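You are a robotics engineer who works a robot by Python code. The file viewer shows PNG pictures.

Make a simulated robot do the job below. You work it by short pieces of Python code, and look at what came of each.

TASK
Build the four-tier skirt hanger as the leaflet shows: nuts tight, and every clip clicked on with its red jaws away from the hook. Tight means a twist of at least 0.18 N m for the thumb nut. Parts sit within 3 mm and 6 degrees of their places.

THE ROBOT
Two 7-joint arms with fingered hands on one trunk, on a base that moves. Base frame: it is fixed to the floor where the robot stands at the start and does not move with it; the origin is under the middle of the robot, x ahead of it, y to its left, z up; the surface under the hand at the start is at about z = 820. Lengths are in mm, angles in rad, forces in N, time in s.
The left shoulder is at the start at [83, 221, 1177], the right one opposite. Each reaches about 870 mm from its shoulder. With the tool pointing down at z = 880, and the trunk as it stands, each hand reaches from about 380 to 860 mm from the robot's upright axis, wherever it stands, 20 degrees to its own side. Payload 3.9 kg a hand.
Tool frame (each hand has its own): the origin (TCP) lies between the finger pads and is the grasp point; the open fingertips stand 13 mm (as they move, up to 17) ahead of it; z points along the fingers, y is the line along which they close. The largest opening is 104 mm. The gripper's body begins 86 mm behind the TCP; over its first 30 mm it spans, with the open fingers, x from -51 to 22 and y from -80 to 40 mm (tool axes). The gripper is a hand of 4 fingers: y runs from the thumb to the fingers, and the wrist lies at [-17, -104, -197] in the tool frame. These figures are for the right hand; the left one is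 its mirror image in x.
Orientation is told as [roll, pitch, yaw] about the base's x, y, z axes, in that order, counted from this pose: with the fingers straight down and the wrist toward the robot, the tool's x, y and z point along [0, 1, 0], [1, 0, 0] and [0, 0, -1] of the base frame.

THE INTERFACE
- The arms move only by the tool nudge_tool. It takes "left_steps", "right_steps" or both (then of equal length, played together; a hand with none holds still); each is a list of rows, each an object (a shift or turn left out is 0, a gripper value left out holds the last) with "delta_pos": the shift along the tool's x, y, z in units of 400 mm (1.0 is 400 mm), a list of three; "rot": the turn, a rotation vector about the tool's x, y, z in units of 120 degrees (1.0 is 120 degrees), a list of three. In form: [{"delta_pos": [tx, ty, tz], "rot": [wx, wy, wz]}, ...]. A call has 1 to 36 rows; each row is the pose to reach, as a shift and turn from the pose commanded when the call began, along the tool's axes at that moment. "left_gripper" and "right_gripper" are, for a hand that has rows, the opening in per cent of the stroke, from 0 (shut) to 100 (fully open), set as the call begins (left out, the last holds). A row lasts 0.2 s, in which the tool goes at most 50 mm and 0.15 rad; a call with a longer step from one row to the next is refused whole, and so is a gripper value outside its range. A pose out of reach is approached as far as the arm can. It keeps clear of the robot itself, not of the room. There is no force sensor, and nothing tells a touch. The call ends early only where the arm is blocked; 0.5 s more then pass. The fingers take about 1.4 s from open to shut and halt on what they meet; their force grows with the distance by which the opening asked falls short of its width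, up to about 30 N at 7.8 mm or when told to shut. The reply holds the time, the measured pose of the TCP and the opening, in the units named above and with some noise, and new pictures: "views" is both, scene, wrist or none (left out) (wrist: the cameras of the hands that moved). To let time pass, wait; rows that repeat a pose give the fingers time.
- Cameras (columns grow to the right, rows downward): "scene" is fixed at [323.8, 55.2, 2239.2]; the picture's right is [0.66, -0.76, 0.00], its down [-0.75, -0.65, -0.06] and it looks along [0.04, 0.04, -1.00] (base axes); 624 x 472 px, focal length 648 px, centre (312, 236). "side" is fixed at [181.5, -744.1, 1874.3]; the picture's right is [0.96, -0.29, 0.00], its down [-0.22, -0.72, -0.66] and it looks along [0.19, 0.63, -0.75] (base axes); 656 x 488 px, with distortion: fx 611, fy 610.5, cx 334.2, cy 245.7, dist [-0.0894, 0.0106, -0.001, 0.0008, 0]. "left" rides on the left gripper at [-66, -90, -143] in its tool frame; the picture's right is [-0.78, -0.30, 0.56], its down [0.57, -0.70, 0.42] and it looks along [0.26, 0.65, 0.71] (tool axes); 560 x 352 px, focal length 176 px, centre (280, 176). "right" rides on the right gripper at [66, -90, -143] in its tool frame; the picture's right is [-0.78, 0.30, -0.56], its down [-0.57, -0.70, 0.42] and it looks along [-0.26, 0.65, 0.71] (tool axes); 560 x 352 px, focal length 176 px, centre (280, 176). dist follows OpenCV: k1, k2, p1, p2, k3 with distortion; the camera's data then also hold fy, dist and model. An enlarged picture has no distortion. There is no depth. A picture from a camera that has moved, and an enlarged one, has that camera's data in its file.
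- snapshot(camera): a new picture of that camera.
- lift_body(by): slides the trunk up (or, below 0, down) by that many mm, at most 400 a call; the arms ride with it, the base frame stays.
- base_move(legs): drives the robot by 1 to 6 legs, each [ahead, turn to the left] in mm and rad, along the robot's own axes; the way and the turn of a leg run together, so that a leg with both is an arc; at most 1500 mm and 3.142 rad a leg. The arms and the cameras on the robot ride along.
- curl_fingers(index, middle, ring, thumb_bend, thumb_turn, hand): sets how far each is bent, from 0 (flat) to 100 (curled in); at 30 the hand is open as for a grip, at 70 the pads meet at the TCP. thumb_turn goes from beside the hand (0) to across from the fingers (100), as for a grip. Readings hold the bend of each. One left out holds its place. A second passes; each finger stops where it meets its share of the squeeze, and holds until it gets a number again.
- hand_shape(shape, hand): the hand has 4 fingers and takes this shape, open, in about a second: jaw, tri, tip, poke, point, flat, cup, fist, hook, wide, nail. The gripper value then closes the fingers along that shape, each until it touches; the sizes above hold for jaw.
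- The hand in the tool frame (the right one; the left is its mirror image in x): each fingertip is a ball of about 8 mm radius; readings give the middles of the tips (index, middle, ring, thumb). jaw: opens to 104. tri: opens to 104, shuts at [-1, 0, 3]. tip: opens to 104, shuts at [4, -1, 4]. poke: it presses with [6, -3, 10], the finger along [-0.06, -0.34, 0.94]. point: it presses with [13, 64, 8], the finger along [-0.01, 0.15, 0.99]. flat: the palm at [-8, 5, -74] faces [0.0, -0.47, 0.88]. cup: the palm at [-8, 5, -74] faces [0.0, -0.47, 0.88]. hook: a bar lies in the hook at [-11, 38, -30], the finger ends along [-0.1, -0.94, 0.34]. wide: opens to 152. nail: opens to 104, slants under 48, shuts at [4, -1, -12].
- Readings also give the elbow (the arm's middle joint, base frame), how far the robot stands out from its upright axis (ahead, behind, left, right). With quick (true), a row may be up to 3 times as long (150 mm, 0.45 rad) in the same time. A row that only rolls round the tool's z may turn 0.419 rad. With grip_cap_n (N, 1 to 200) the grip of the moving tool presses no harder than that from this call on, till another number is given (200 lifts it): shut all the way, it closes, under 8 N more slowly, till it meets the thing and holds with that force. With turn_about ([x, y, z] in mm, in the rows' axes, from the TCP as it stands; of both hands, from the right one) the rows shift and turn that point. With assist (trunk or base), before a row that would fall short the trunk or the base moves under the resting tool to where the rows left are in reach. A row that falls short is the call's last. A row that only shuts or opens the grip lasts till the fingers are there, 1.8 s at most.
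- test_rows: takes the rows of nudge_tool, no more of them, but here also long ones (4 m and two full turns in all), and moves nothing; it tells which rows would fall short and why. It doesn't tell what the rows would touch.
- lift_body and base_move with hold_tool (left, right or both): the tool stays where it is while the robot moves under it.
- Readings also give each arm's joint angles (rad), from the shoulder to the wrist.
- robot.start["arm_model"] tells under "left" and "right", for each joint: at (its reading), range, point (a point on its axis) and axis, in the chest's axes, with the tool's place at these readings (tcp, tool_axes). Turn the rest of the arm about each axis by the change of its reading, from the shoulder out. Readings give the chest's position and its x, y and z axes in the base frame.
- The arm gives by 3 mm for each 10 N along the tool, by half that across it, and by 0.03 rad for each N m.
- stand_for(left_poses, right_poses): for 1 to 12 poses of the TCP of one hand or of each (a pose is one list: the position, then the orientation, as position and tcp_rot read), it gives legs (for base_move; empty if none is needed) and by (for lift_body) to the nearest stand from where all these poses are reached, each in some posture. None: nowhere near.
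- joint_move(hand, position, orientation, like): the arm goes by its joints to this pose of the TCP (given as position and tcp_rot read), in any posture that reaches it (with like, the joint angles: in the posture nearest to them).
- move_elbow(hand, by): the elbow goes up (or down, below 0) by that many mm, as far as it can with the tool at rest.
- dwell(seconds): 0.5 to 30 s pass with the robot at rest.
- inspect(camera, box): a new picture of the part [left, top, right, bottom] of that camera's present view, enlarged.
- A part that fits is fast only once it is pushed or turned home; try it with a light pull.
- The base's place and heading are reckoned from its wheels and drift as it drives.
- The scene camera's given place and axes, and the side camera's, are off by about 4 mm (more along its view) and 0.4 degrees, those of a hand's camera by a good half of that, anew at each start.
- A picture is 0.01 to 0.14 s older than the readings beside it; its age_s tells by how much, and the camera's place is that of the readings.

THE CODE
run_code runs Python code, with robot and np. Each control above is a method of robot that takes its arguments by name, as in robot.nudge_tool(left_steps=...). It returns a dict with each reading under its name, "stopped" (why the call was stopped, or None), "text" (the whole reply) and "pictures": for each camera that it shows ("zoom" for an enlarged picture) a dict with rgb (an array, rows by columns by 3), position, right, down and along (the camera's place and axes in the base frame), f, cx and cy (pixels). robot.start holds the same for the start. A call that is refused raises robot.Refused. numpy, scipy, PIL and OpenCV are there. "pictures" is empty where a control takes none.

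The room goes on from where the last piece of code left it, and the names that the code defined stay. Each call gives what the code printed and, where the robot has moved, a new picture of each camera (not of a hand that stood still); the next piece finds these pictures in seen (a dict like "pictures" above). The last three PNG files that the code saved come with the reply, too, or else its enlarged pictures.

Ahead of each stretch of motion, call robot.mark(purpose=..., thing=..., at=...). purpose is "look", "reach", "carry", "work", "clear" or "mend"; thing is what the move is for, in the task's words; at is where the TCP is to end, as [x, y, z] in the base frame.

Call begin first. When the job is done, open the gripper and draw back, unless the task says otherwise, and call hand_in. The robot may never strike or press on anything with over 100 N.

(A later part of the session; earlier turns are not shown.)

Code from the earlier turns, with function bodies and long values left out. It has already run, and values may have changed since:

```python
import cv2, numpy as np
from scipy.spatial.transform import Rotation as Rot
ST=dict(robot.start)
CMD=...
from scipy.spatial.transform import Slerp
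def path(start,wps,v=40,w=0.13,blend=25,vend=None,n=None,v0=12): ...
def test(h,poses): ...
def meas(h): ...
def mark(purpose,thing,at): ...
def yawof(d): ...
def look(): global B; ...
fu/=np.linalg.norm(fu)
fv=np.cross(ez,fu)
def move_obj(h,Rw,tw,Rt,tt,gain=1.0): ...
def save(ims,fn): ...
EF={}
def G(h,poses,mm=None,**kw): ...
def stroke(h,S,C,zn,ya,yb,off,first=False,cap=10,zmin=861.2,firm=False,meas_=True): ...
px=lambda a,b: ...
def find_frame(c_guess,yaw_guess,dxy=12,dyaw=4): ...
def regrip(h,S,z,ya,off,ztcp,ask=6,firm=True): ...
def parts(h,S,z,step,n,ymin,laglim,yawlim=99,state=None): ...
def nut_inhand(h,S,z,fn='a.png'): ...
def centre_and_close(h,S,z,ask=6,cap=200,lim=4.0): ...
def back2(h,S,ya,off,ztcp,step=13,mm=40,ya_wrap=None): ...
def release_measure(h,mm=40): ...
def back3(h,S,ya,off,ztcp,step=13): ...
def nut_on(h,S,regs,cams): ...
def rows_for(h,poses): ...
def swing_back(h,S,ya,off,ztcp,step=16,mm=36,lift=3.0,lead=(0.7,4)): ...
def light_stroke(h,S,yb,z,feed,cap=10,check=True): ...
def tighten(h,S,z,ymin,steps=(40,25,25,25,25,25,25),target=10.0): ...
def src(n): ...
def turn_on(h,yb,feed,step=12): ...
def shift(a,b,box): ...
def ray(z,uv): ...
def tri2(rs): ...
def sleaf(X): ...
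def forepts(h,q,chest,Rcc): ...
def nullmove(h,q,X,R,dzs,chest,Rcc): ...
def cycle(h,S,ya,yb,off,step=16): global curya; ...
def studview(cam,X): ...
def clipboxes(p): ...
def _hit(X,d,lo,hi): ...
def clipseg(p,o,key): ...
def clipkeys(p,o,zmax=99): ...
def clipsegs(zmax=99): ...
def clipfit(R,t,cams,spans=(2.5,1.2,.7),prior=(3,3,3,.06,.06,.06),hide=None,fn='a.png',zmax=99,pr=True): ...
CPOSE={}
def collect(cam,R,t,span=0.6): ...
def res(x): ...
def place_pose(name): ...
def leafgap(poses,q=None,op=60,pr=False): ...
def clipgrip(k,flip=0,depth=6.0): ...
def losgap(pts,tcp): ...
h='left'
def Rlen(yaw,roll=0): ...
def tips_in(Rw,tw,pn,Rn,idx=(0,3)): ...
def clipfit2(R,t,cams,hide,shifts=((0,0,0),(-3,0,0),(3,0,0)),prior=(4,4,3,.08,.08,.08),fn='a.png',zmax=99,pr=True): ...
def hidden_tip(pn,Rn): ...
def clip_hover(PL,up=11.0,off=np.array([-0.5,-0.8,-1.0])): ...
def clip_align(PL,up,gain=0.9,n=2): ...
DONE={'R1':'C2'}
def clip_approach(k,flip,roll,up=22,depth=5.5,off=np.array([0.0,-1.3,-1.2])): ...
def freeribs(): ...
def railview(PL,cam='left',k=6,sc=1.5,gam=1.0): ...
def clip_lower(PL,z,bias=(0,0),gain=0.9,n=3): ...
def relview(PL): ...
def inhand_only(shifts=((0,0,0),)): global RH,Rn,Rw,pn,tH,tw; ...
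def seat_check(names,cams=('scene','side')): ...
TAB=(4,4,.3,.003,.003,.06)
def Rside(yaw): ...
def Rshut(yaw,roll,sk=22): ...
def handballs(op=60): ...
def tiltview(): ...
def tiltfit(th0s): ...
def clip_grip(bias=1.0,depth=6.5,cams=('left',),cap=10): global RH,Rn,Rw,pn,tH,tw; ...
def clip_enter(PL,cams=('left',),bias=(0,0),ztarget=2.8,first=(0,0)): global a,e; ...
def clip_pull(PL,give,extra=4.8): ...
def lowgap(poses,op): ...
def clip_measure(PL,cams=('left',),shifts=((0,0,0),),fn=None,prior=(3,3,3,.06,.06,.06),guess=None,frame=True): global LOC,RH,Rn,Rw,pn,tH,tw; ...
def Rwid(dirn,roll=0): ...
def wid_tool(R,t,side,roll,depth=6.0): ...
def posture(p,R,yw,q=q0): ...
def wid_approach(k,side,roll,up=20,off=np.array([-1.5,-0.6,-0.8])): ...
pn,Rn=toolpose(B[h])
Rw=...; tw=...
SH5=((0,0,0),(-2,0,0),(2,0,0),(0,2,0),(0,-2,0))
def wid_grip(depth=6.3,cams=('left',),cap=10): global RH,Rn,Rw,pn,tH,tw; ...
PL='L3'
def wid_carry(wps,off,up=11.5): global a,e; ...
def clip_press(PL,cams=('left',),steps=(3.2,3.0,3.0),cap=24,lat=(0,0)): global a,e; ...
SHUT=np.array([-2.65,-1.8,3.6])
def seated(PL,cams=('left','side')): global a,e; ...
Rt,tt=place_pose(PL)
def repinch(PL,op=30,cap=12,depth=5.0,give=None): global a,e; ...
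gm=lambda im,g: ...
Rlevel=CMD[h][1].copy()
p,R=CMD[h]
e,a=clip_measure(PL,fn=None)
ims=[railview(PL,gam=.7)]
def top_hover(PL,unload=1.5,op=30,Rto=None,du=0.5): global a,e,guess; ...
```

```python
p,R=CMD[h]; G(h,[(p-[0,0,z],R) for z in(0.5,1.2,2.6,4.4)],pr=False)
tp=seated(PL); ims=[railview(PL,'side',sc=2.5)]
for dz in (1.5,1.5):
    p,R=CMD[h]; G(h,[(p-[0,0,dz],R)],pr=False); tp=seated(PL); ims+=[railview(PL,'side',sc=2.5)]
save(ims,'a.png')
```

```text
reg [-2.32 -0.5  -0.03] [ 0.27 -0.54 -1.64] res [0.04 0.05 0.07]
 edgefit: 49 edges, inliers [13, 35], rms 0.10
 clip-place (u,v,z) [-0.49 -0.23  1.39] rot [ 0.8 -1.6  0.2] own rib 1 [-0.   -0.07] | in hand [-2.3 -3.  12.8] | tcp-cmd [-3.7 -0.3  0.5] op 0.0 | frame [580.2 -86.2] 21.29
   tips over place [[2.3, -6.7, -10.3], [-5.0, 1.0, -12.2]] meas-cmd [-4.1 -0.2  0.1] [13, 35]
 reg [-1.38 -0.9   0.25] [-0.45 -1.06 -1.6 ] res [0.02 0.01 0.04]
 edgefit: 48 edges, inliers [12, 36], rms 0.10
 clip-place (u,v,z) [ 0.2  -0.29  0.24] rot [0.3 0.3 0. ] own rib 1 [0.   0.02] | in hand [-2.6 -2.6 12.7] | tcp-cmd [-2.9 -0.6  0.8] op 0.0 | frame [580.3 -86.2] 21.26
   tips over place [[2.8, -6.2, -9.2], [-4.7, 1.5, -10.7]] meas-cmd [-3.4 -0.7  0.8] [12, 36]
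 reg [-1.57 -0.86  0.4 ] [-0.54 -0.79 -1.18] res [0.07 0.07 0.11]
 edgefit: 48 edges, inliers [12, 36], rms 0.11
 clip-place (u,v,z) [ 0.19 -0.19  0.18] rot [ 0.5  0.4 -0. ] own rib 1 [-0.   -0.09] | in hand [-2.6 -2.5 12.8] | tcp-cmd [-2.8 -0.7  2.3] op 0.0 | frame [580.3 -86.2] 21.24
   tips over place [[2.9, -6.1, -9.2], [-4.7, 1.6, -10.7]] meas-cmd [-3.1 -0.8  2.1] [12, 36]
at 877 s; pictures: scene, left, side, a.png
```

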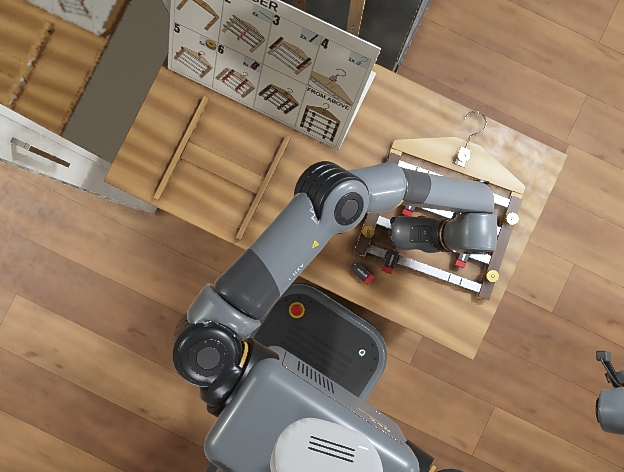

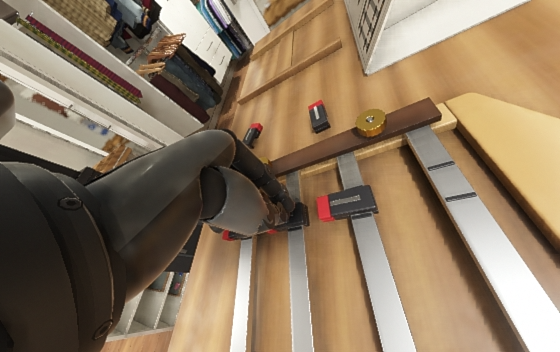

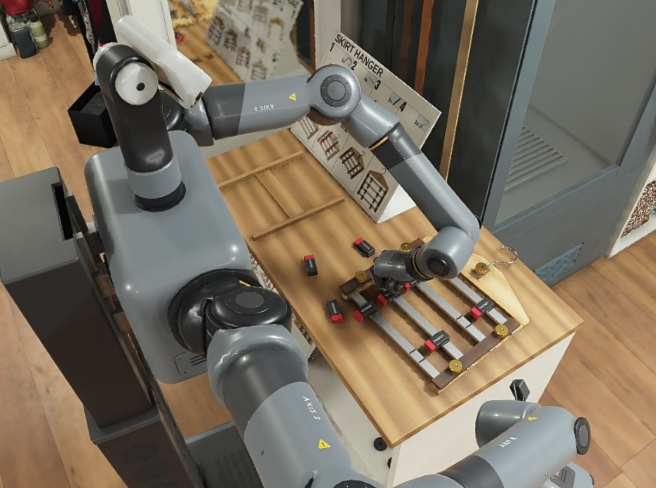

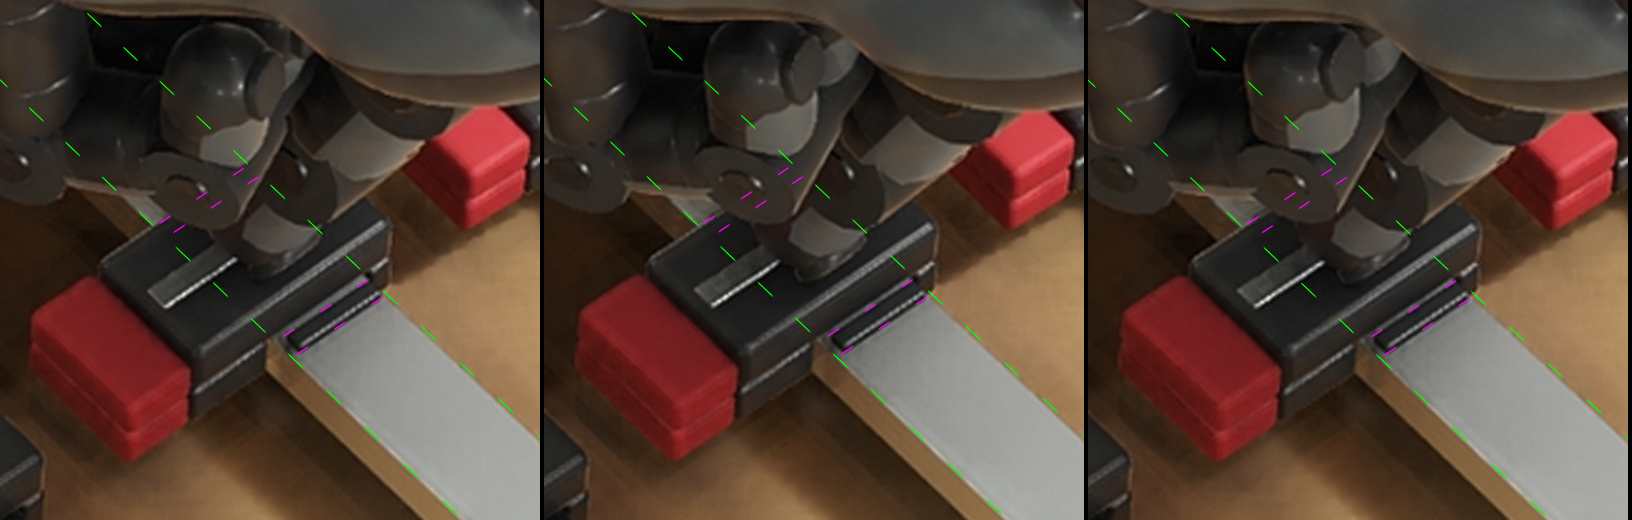

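```python
p,R=CMD[h]; G(h,[(p-[0,0,z],R) for z in(1.5,2.5)],pr=False); tp=seated(PL)
repinch(PL,depth=5.0,cap=14)
save([relview(PL),railview(PL,'side',sc=2.5)],'a.png')
```

```text
reg [-1.25 -1.03  0.34] [-0.33 -0.69 -0.95] res [0.04 0.06 0.07]
 edgefit: 48 edges, inliers [12, 36], rms 0.09
 clip-place (u,v,z) [ 0.17 -0.13  0.07] rot [0.1 0.6 0. ] own rib 1 [-0.   -0.08] | in hand [-2.3 -2.1 12.8] | tcp-cmd [-2.4 -0.7  4.6] op 0.0 | frame [580.3 -86.2] 21.24
   tips over place [[3.2, -5.9, -9.0], [-4.3, 1.8, -10.5]] meas-cmd [-3.  -0.7  4.5] [12, 36]
 reg [-1.7  -0.86 -0.76] [-0.86  0.26  0.28] res [0.08 0.04 0.02]
 edgefit: 44 edges, inliers [44], rms 0.15
 clip-place (u,v,z) [-0.06 -0.07  0.05] rot [ 0.8 -0.8 -0.3] own rib 1 [0.   0.04] | in hand [-20.   -5.5  12.3] | tcp-cmd [-2.5 -1.  -0.8] op 28.5 | frame [580.3 -86.2] 21.24
 open tips [[-19.5, -22.7, -8.8], [-11.6, 23.9, -9.4]] 28.5
 gap [8. 7. 7.]
 reg [-0.96 -0.74 -1.85] [-1.42 -1.16 -0.66] res [0.1  0.1  0.08]
 edgefit: 43 edges, inliers [43], rms 0.12
 clip-place (u,v,z) [ 0.35 -0.57  1.09] rot [ 0.4 -0.7  0. ] own rib 1 [-0.   -0.02] | in hand [-21.8  -8.1  -2.5] | tcp-cmd [-2.8 -0.1 -0.5] op 18.4 | frame [580.3 -86.2] 21.24
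 pinched [[-19.7, -15.8, 5.2], [-17.5, 17.2, 4.4]] 18.4 [-2.3 -0.1 -1.2]
at 882 s; pictures: scene, left, side, a.png
```

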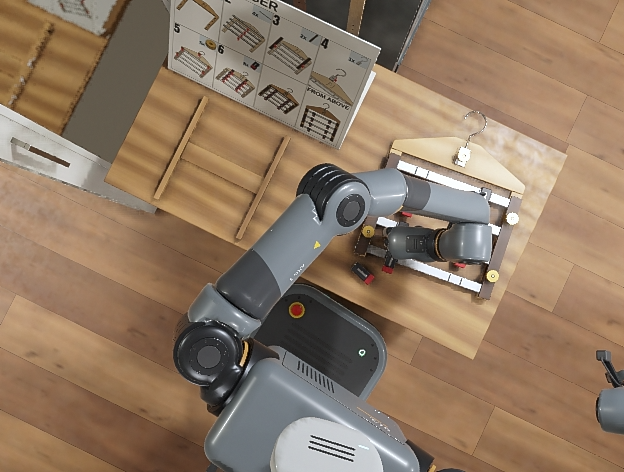

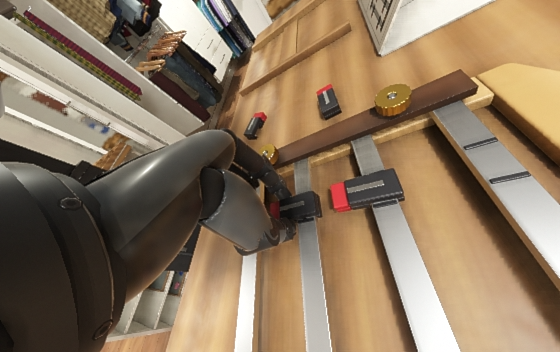

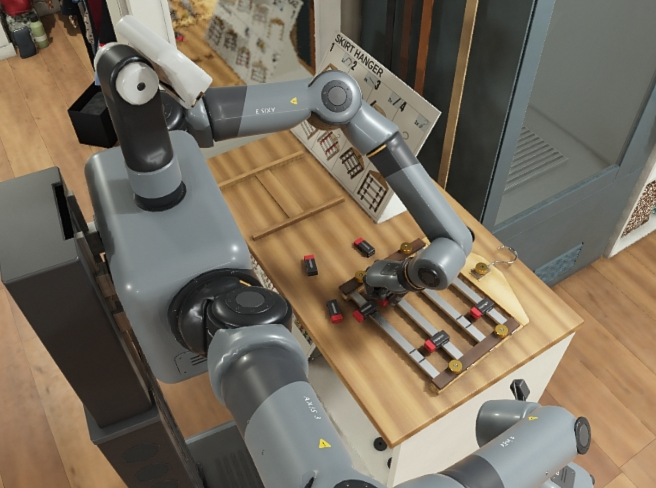

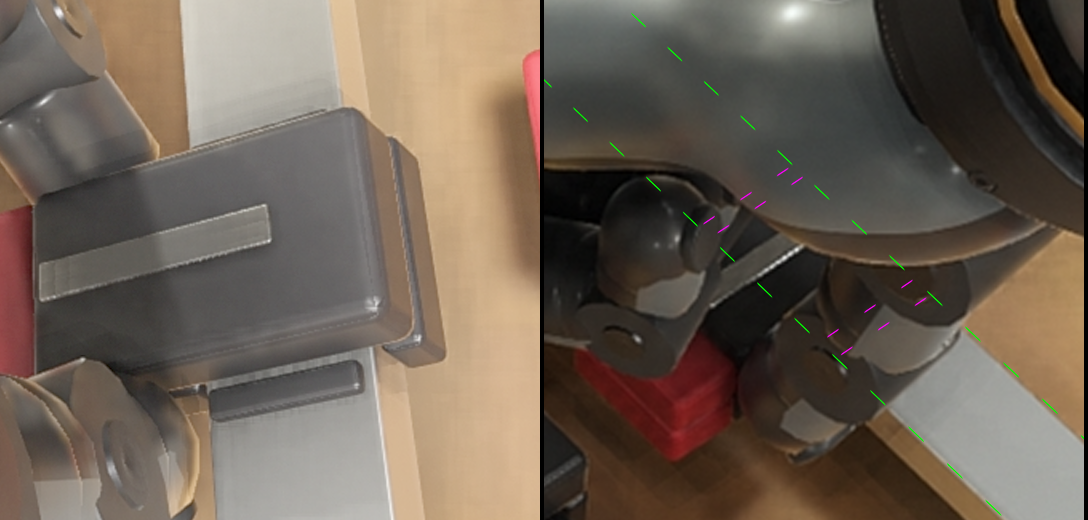

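```python
def relshift(im0,im1,boxes):
    out=[]
    for (x0,y0,x1,y1) in boxes:
        g0=cv2.cvtColor(im0,cv2.COLOR_RGB2GRAY).astype(np.float32); g1=cv2.cvtColor(im1,cv2.COLOR_RGB2GRAY).astype(np.float32)
        r=cv2.matchTemplate(g1,g0[y0:y1,x0:x1],cv2.TM_CCOEFF_NORMED); _,mx,_,loc=cv2.minMaxLoc(r); out.append((loc[0]-x0,loc[1]-y0,round(mx,2)))
    return out
BX=[(300,372,385,420),(200,190,290,260)]
im0=relview(PL); ims=[im0]; p0,R=CMD[h]
for z in (1.2,2.2,3.2,4.2):
    G(h,[(p0+[0,0,z],R)],pr=False)
    e,a=clip_measure(PL,guess=(Rw,tw),fn=None,frame=False); im=relview(PL); ims.append(im); s=relshift(im0,im,BX)
    print(z,'rib,stripe shift',s,'meas-cmd',(meas(h)[0]-CMD[h][0]).round(1),ST['left_fingertips'][0],ST['left_fingertips'][3])
    if s[0][0]-s[1][0]>4: print('freed'); break
save([i[100:470,100:480] for i in ims],'a.png')
```

```text
reg [-0.86 -0.93 -1.93] [-0.82 -1.1  -0.68] res [0.11 0.1  0.08]
 edgefit: 43 edges, inliers [43], rms 0.12
 clip-place (u,v,z) [ 0.21 -0.46  0.87] rot [ 0.5 -0.7 -0.3] own rib 1 [-0.   -0.02] | in hand [-21.7  -8.1  -2.2] | tcp-cmd [-2.9 -0.  -1.6] op 18.4 | frame [580.3 -86.2] 21.24
1.2 rib,stripe shift [(0, 0, 0.99), (0, 0, 0.96)] meas-cmd [-2.4  0.1 -2.3] [-8.0, 13.8, 3.8] [0.7, -18.0, 2.3]
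 reg [-0.87 -0.72 -1.88] [-0.67 -0.71 -0.75] res [0.13 0.12 0.12]
 edgefit: 44 edges, inliers [43], rms 0.10
 clip-place (u,v,z) [ 0.24 -0.45  0.97] rot [ 0.5 -0.6  0. ] own rib 1 [-0.  -0.1] | in hand [-21.6  -8.1  -2. ] | tcp-cmd [-2.8  0.1 -2.3] op 18.4 | frame [580.3 -86.2] 21.24
2.2 rib,stripe shift [(0, 1, 0.99), (0, 1, 0.97)] meas-cmd [-2.3  0.  -2.9] [-8.0, 13.8, 3.8] [0.7, -18.0, 2.3]
 reg [-0.78  0.11 -0.45] [-0.55 -1.46 -0.54] res [0.14 0.13 0.28]
 edgefit: 43 edges, inliers [42], rms 0.06
 clip-place (u,v,z) [ 0.17 -1.    4.3 ] rot [ 0.9  0.2 -2.1] own rib 1 [-0.   -0.29] | in hand [-21.2  -8.7  -2. ] | tcp-cmd [-2.6  0.   0.1] op 18.5 | frame [580.3 -86.2] 21.24
3.2 rib,stripe shift [(15, 5, 0.99), (0, 4, 0.89)] meas-cmd [-2.3 -0.7 -0.6] [-8.0, 13.8, 3.8] [1.7, -17.5, 1.4]
freed
at 884 s; pictures: scene, left, side, a.png
```

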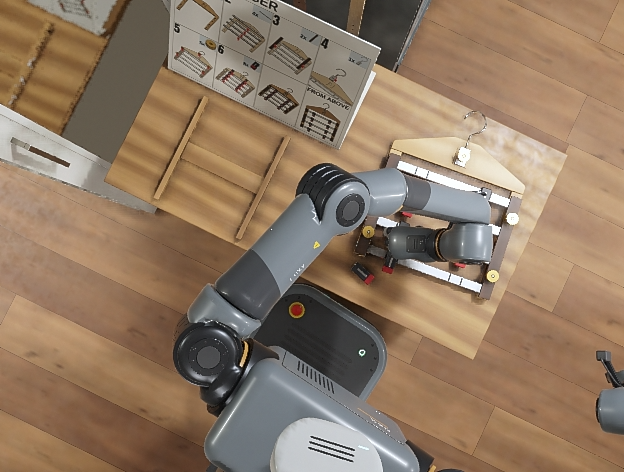

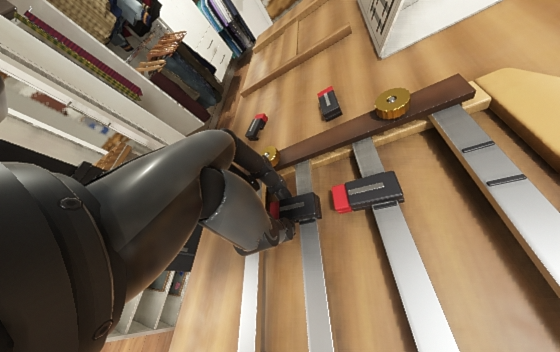

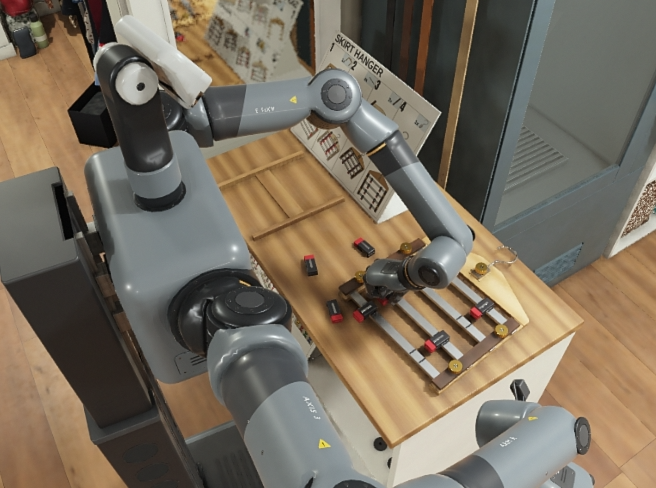

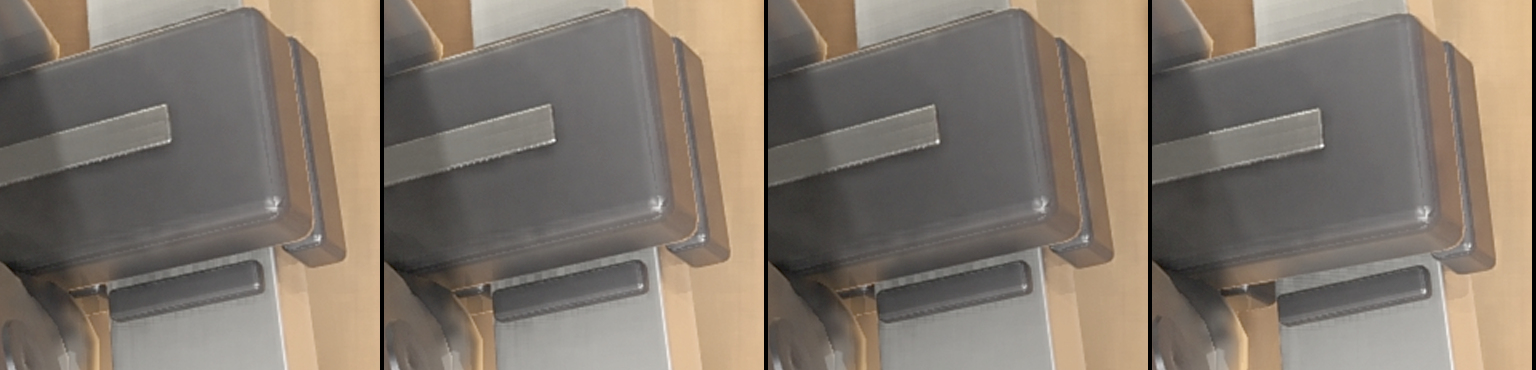

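```python
mark('mend','clip',CMD[h][0]-[0,0,4])
t1=move_obj(h,Rw,tw,Rt,tt+fv*(-0.4)+[0,0,e[2]+2.5],gain=0.8)
G(h,[t1,(t1[0]+[0,0,4],t1[1]),(t1[0]+[0,0,8],t1[1]),(t1[0]+[0,0,10],t1[1])],pr=False)
e,a=clip_measure(PL,shifts=SH5,fn=None); print(tips_in(Rw,tw,pn,Rn).round(1).tolist())
save(list(EF['ims'])+[railview(PL,gam=.7)],'a.png')
```

```text
reg [-1.06 -0.9  -0.54] [-0.85 -0.82 -0.12] res [0.1  0.09 0.11]
 edgefit: 43 edges, inliers [42], rms 0.07
 clip-place (u,v,z) [ 0.01 -0.11 15.3 ] rot [-2.5  0.6  1.8] own rib 1 [-0.   -0.11] | in hand [-21.4  -8.7  -1.5] | tcp-cmd [-3.4  0.1 -0.5] op 14.8 | frame [580.2 -86.5] 21.33
[[-18.9, -16.6, 5.1], [-18.8, 13.8, 4.9]]
at 885 s; pictures: scene, left, side, a.png
```

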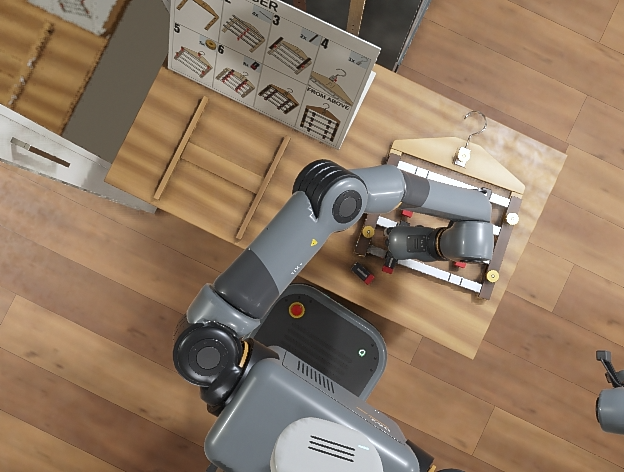

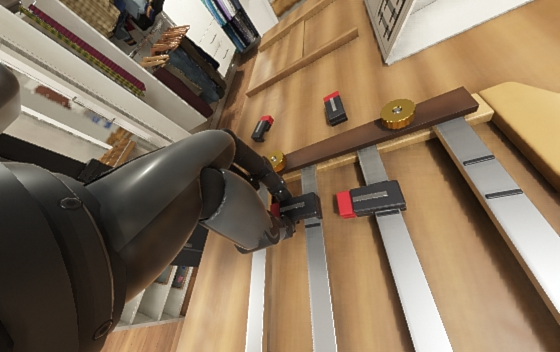

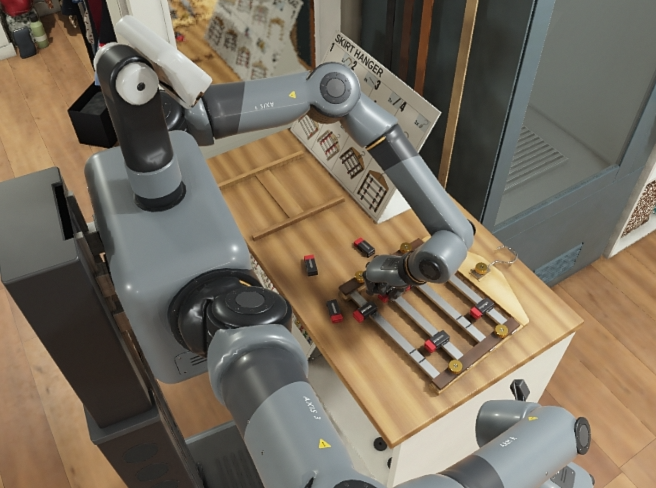

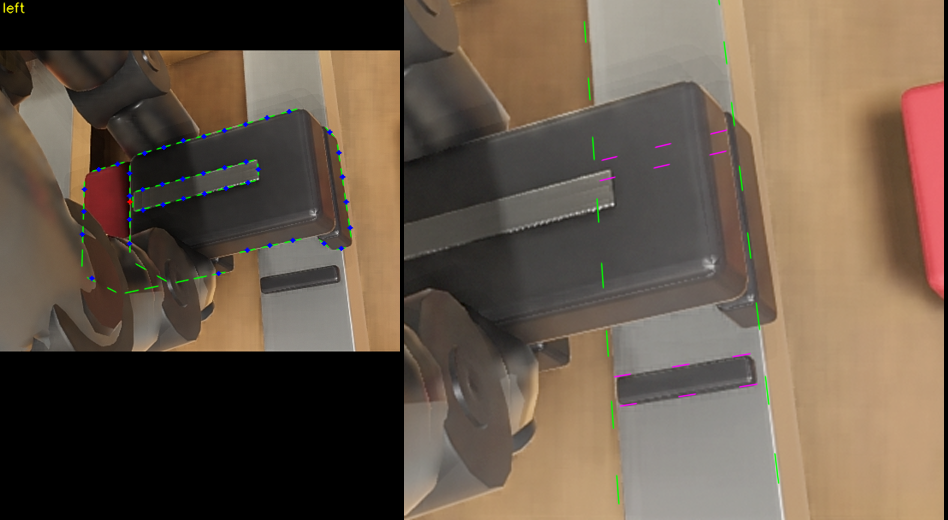

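```python
def put_on(PL,gain=.8,first=True):
    global e,a
    ims=[]
    if first:
        clip_align(PL,9.2,gain=gain); e,a=clip_measure(PL,fn=None); ims=[railview(PL,gam=.7)]
    if not(abs(e[0])<0.9 and abs(e[1])<1.2 and abs(a[2])<1.8 and abs(a[1])<2.5 and abs(a[0])<2.5): save(ims+[railview(PL,'side',sc=2.5)],'a.png'); print('not lined up'); return False
    clip_lower(PL,5.8,gain=0.6,n=2); e,a=clip_measure(PL,fn=None); ims+=[railview(PL,gam=.7)]
    if e[2]>7.0 or abs(a[2])>2.5 or abs(a[1])>4: save(ims,'a.png'); print('slot did not go on'); return False
    clip_lower(PL,1.0,bias=(e[0]*0.6,0),gain=0.6,n=3); e,a=clip_measure(PL,fn=None); ims+=[railview(PL,gam=.7)]
    print(' tips',tips_in(Rw,tw,pn,Rn).round(1).tolist(),(meas(h)[0]-CMD[h][0]).round(1)); save(ims,'a.png'); return True
ok=put_on(PL,gain=.7)
```

```text
reg [-2.68 -0.29  0.89] [-0.75 -1.61 -0.49] res [0.05 0.07 0.15]
 edgefit: 42 edges, inliers [42], rms 0.07
 clip-place (u,v,z) [ 0.09 -0.69  9.53] rot [-0.5  1.   0.7] own rib 1 [-0.   -0.11] | in hand [-21.2  -8.6  -0.3] | tcp-cmd [-2.8 -0.3 -0.7] op 14.8 | frame [580.2 -86.5] 21.32
 reg [-1.1  -0.39 -1.4 ] [-0.62 -1.76 -0.71] res [0.07 0.08 0.13]
 edgefit: 40 edges, inliers [40], rms 0.06
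 clip-place (u,v,z) [0.22 0.15 5.02] rot [-0.6  1.4 -0.1] own rib 1 [-0.   -0.12] | in hand [-21.3  -8.3   0.2] | tcp-cmd [-2.7 -0.2 -1. ] op 13.5 | frame [580.2 -86.5] 21.33
 reg [-1.08  0.28  0.97] [-0.29 -0.65 -0.42] res [0.07 0.09 0.16]
 edgefit: 41 edges, inliers [41], rms 0.08
 clip-place (u,v,z) [-0.02 -0.53  1.83] rot [-1.1 -0.6  0.7] own rib 1 [-0.   -0.11] | in hand [-21.2  -8.6   0.1] | tcp-cmd [-2.7 -0.5 -0.3] op 13.1 | frame [580.2 -86.5] 21.33
 tips [[-18.3, -15.2, 3.6], [-18.9, 12.1, 4.0]] [-2.8  0.6 -0.6]
at 887 s; pictures: scene, left, side, a.png
```

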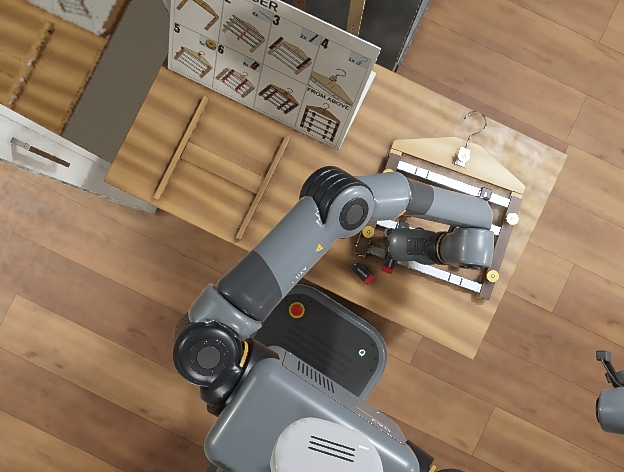

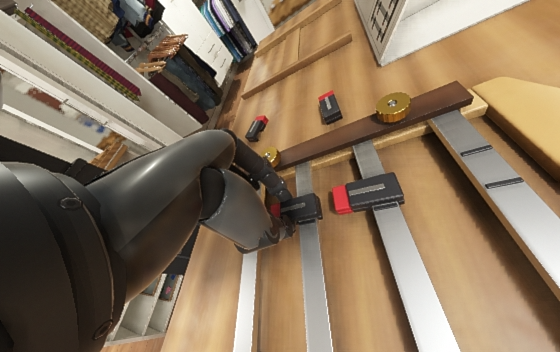

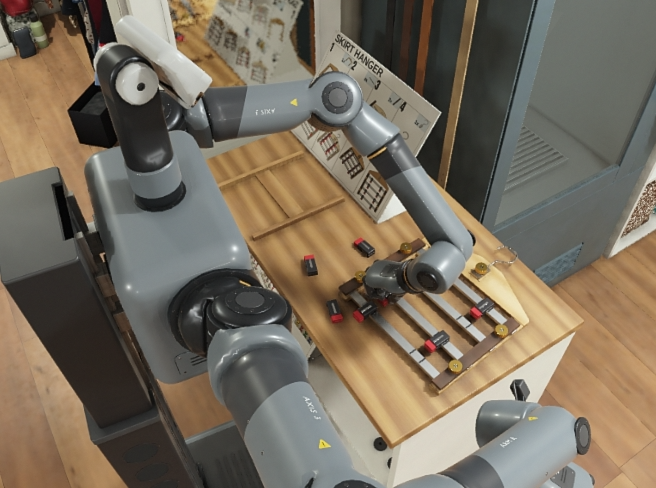

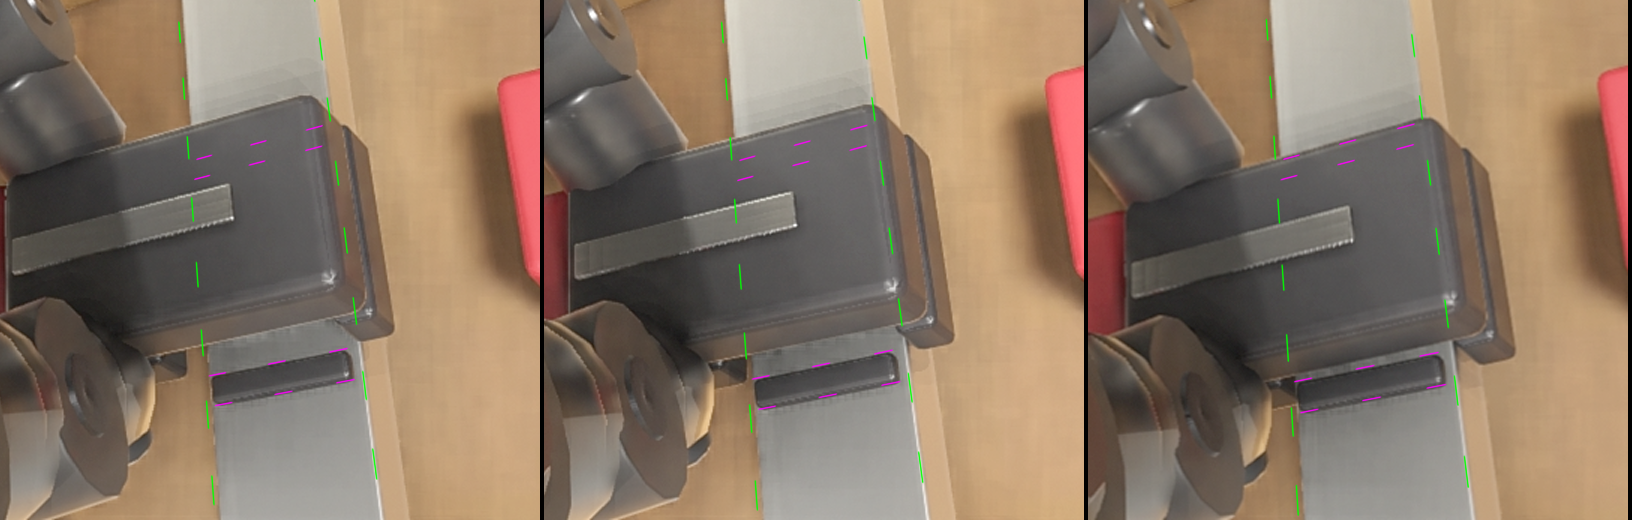

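```python
def press_home(PL,tp,extra=3.8):
    p,R=CMD[h]; gap=-tp[:,2].max()-9.4; print(' to seat',round(gap,1))
    G(h,[(p-[0,0,z],R) for z in(0.5,1.3,gap*.6,gap+extra*.4,gap+extra)],pr=False)
    tp=seated(PL); save([railview(PL,gam=.7),railview(PL,'side',sc=2.5)],'a.png'); return tp
tp=top_hover(PL,unload=0.8,Rto=Rlevel,du=1.2)
assert abs(e[0])<1.2 and abs(e[1])<1.0 and e[2]<3 and abs(a[2])<2.5
assert abs(tp[:,0].mean())<4 and abs(tp[:,1].mean())<4.5
tp=press_home(PL,tp)
```

```text
reg [-0.94 -1.22  0.55] [-0.6   0.06  0.17] res [0.02 0.06 2.14]
 edgefit: 69 edges, inliers [26, 43], rms 0.13
 clip-place (u,v,z) [-0.34 -0.34  1.97] rot [-1.9 -2.5  0.5] own rib 0 [0. 0.] | in hand [-1.  -1.9 15.2] | tcp-cmd [-2.9 -0.5 -0.9] op 6.7 | frame [580.2 -86.5] 21.32
 tips over place [[1.9, -12.1, -13.9], [1.7, 11.3, -14.1]] [[-7.3, 9.3, 3.5], [11.4, -3.2, -45.6], [29.7, -6.7, -54.3], [0.4, -12.8, 2.9]]
 to seat 4.5
 reg [-1.49 -0.63 -0.48] [ 0.47 -0.73 -0.61] res [0.05 0.07 0.06]
 edgefit: 52 edges, inliers [13, 39], rms 0.12
 clip-place (u,v,z) [ 0.17 -0.45  0.34] rot [ 0.5 -0.4 -0.2] own rib 1 [-0.   -0.01] | in hand [-0.8 -0.2 12.7] | tcp-cmd [-1.4 -1.5  3.3] op 0.0 | frame [580.  -86.5] 21.33
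   tips over place [[4.7, -3.8, -9.0], [-1.3, 6.3, -11.4]] meas-cmd [-0.9 -1.4  2.9] [13, 39]
at 892 s; pictures: scene, left, side, a.png
```

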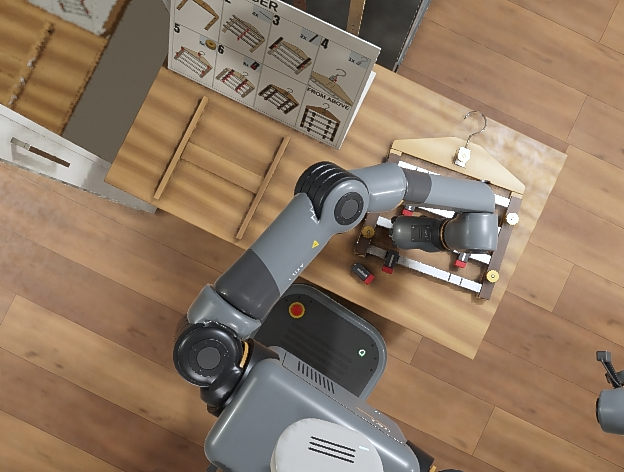

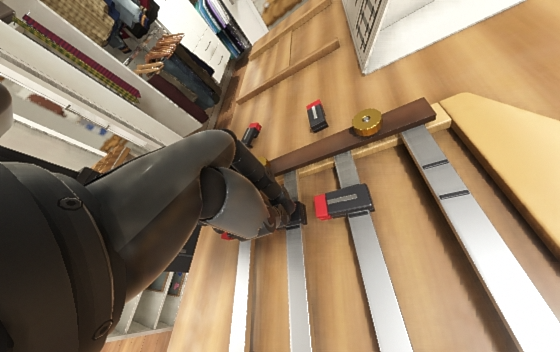

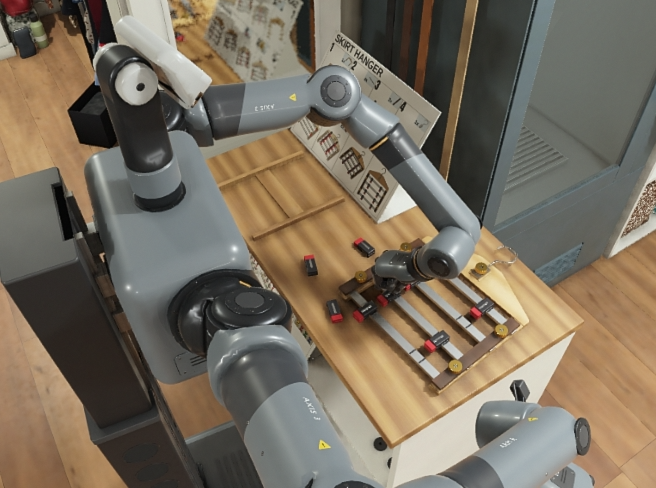

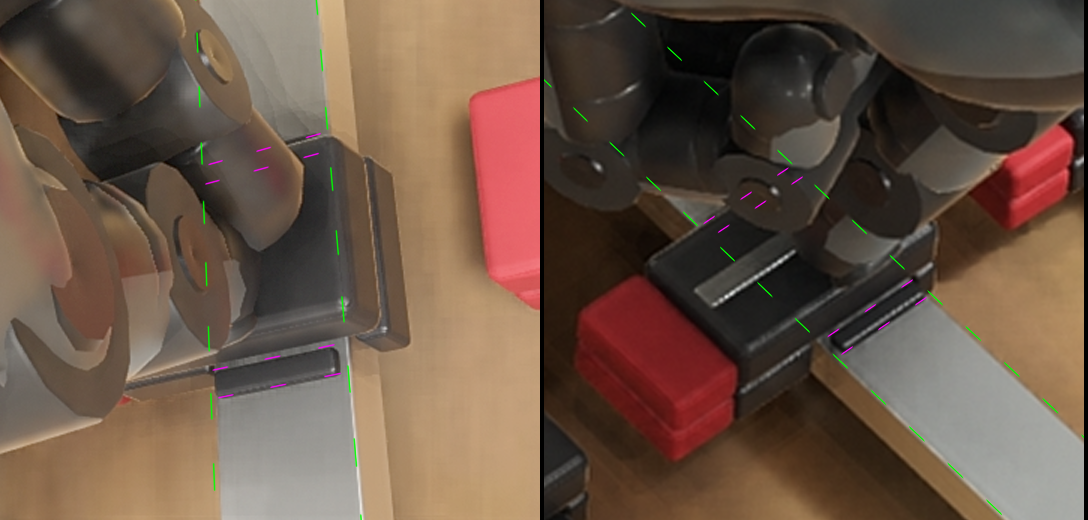

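```python
def light_pull(PL,total=1.45,step=None):
    global e,a
    pre=-(pn-CMD[h][0])[2]; dz=float(np.clip(total-pre,0.8,1.4)) if step is None else step
    im0=relview(PL); z0=pn[2]; p0,R=CMD[h]; G(h,[(p0+[0,0,dz],R)]*2,pr=False)
    e,a=clip_measure(PL,guess=(Rw,tw),fn=None,frame=False); im1=relview(PL)
    print(' pull %.1f, hand rose %.1f'%(dz,pn[2]-z0),'meas-cmd',(meas(h)[0]-CMD[h][0]).round(1)); save([im0,im1],'a.png'); return im0,im1
repinch(PL,depth=5.0,cap=11)
im0,im1=light_pull(PL); print(relshift(im0,im1,BX))
```

```text
reg [-1.53  0.23  0.4 ] [ 0.28 -1.78 -0.04] res [0.05 0.06 0.07]
 edgefit: 43 edges, inliers [43], rms 0.15
 clip-place (u,v,z) [-0.03 -0.03 -0.01] rot [ 0.5 -0.7 -0. ] own rib 1 [-0.   -0.07] | in hand [-20.2  -7.   12.9] | tcp-cmd [-2.7 -0.8 -0.4] op 29.2 | frame [580.  -86.5] 21.32
 open tips [[-20.2, -23.7, -9.2], [-14.0, 22.1, -8.6]] 29.2
 gap [9. 8. 7.]
 reg [-1.15  0.    0.21] [-0.02 -0.4  -0.55] res [0.08 0.08 0.12]
 edgefit: 43 edges, inliers [42], rms 0.09
 clip-place (u,v,z) [ 0.12 -0.22  0.26] rot [ 0.5 -0.5  0. ] own rib 1 [-0.  -0.1] | in hand [-21.5  -7.   -1.4] | tcp-cmd [-3.2 -0.6 -0.6] op 15.3 | frame [580.  -86.5] 21.32
 pinched [[-19.3, -15.9, 5.9], [-17.3, 17.1, 4.8]] 15.3 [-2.5 -0.1 -0.8]
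 reg [-1.12 -0.    0.15] [ 0.1  -0.59 -1.18] res [0.04 0.04 0.08]
 edgefit: 43 edges, inliers [43], rms 0.11
 clip-place (u,v,z) [ 0.21 -0.34  0.56] rot [ 0.7 -0.8 -0.1] own rib 1 [-0.   -0.11] | in hand [-21.5  -7.   -1.2] | tcp-cmd [-3.1 -0.6 -1. ] op 15.1 | frame [580.  -86.5] 21.32
 pull 0.9, hand rose 0.5 meas-cmd [-2.4 -0.2 -1.2]
[(0, 0, 0.99), (1, 0, 0.94)]
at 898 s; pictures: scene, left, side, a.png
```

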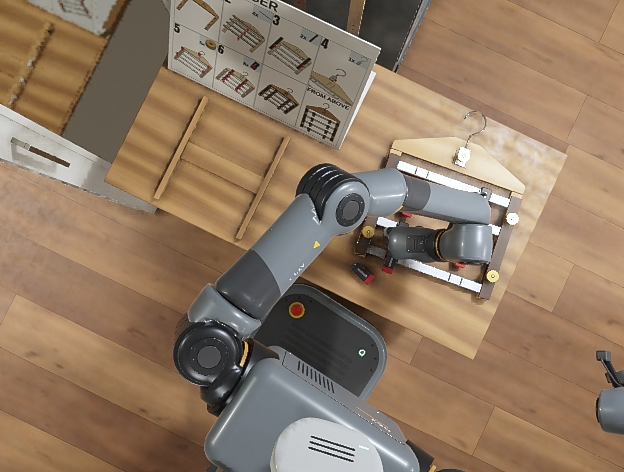

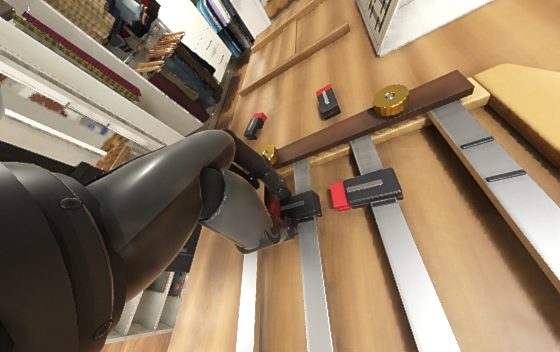

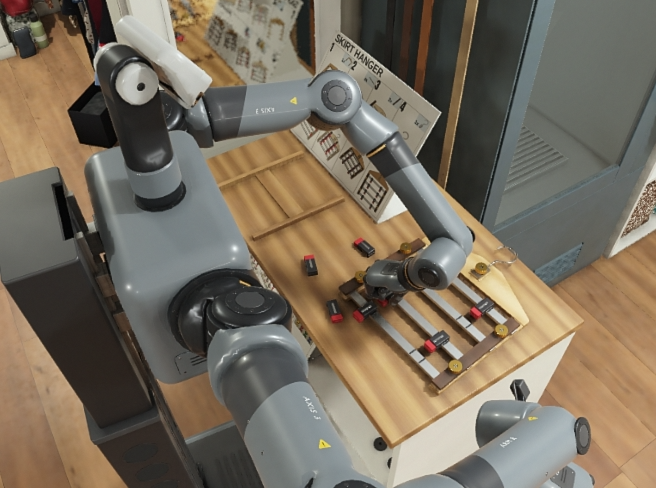

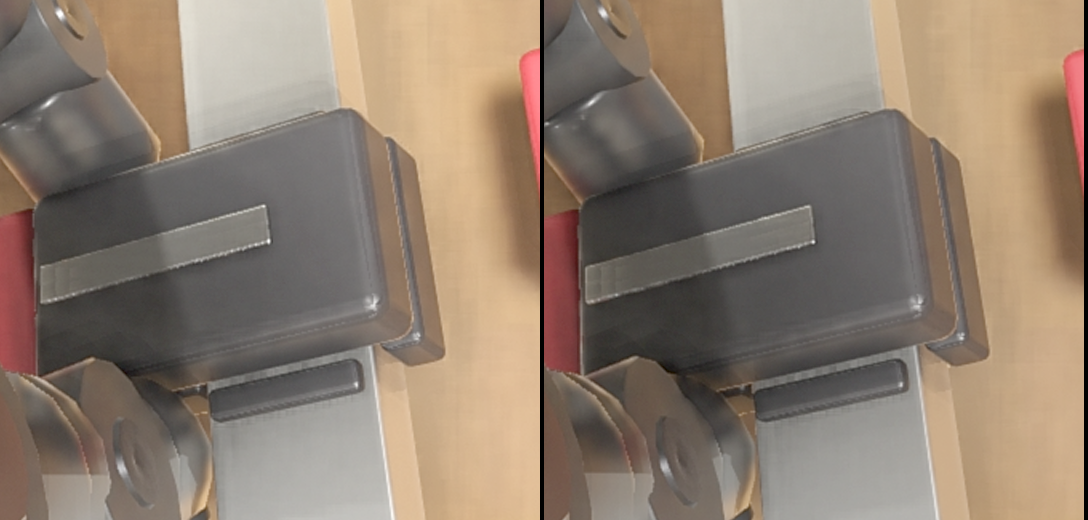

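```python
_,im2=light_pull(PL,step=0.65); print(relshift(im0,im2,BX))
```

```text
reg [-0.96 -0.67 -0.93] [ 0.15 -1.71 -0.01] res [0.05 0.07 0.06]
 edgefit: 44 edges, inliers [44], rms 0.12
 clip-place (u,v,z) [ 0.25 -0.46  0.78] rot [ 0.9 -0.9 -0.2] own rib 1 [-0.   -0.01] | in hand [-21.4  -7.   -1.1] | tcp-cmd [-3.  -0.6 -1.3] op 15.0 | frame [580.  -86.5] 21.32
 pull 0.7, hand rose 0.3 meas-cmd [-2.9 -0.1 -2.1]
[(0, -1, 0.99), (0, 0, 0.96)]
at 898 s; pictures: scene, side, a.png
```

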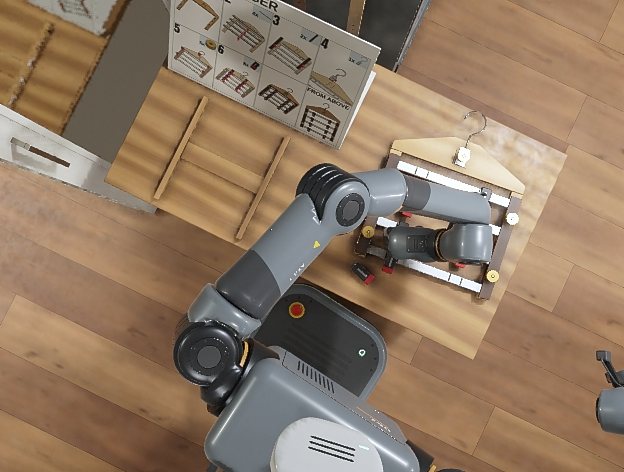

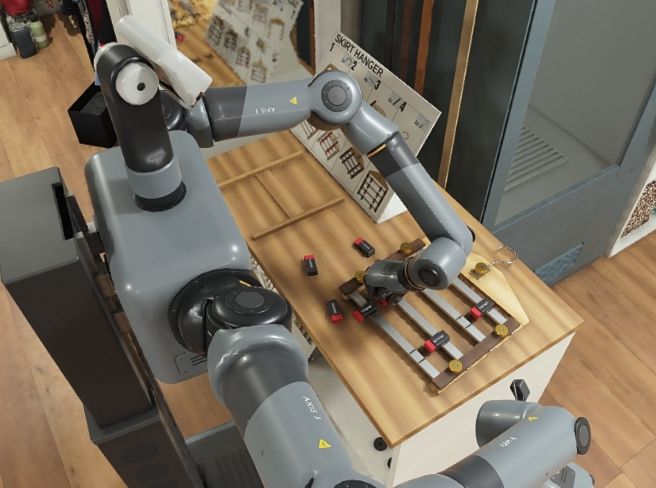

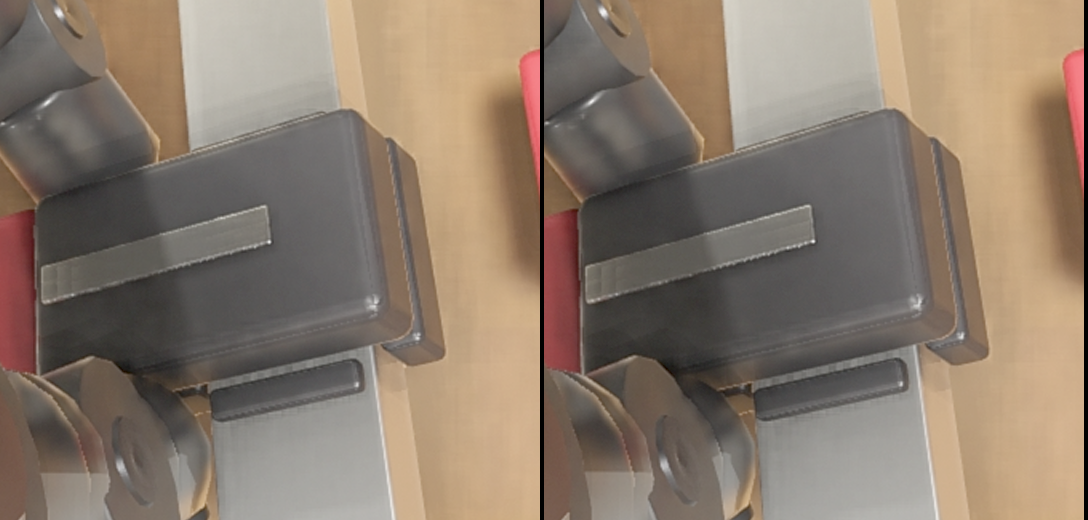

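```python
DONE['L3']='C5'; RIBS=freeribs(); print(RIBS)
look()
for k in('C8','C7','C4'):
    R_,t_=clipfit(*CPOSE[k],['scene','side'],fn=None,prior=TAB,pr=False); print(k,t_.round(1),round(yawof(R_[:,0]),1),EF['n'],CPOSE[k][1].round(1))
k='C8'; ta=wid_approach(k,1,0); print(ta[0].round(1),yawof(ta[1][:,1]))
p0,R0_=CMD[h]
ps=path((p0+[0,0,4],R0_),[(p0+[0,0,38],R0_),(ta[0]+[0,0,38],ta[1]),ta],v=35,w=0.14,blend=16,vend=6,v0=8)
o,q_=leafgap(ps,op=35); print(len(ps),o[:,[0,2,3]].min(0).round(2),lowgap(ps,35),q_.round(2))
tg=wid_tool(*CPOSE[k],1,0); print(lowgap([tg],35))
print(test(h,ps+[tg])['text'][:120])
Rt,tt=place_pose('R4'); tpl=wid_tool(Rt,tt,1,0); print(tpl[0].round(1),yawof(tpl[1][:,1]),lowgap([tpl],30))
ps2=path(tg,[(tg[0]+[0,0,55],tg[1]),(tpl[0]+[0,0,40],tpl[1]),tpl],v=45,w=0.14,blend=14)
o,q2=leafgap(ps2,q_,op=24); print(len(ps2),o[:,[0,2,3]].min(0).round(2),q2.round(2),lowgap(ps2,24))
print(test(h,[ps[len(ps)//2],ps[-1],tg]+ps2[2::3]+[tpl,(tpl[0]+fu*17,tpl[1])])['text'][:400])
```

```text
['B1a', 'B1b', 'B2c', 'B2d', 'B4c', 'B4d']
C8 [394.8 -19.1 835.6] 88.3 [47, 48] [394.9 -19.1 836.3]
C7 [380.3  96.1 833.1] -94.9 [3, 49] [380.   94.2 836.4]
C4 [516.  110.4 835.9] -67.2 [32, 51] [515.8 110.6 836.3]
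[396.7 -39.3 854.5] -167.74735307386658
12 [201.7  200.86   0.44] [ 9. 26. 24. 26. 27. 27. 28. 30. 33. 26. 14. 11.] [ 1.52  0.66 -2.02  1.66 -0.86  1.1   0.92]
[6.]
every row is in reach
left fingertips at the last pose, as now bent (base frame): [[375.0, -36.0, 828.0], [398.0, -50.0,
[ 496.2 -197.2  845.9] 125.30804909034754 [4.]
13 [204.01 200.75   0.14] [ 1.6  -0.26 -2.05  0.63 -1.02  1.69 -0.03] [10. 26. 26. 26. 30. 31. 40. 52. 48. 46. 37. 16.  7.]
every row is in reach
left fingertips at the last pose, as now bent (base frame): [[507.0, -174.0, 840.0], [502.0, -200.0, 900.0], [489.0, -214.0, 907.0], [520.0, -206.0, 842.0]]
at 898 s; pictures: scene, side, 13894_zoom.png, 13895_zoom.png, 13896_zoom.png
```

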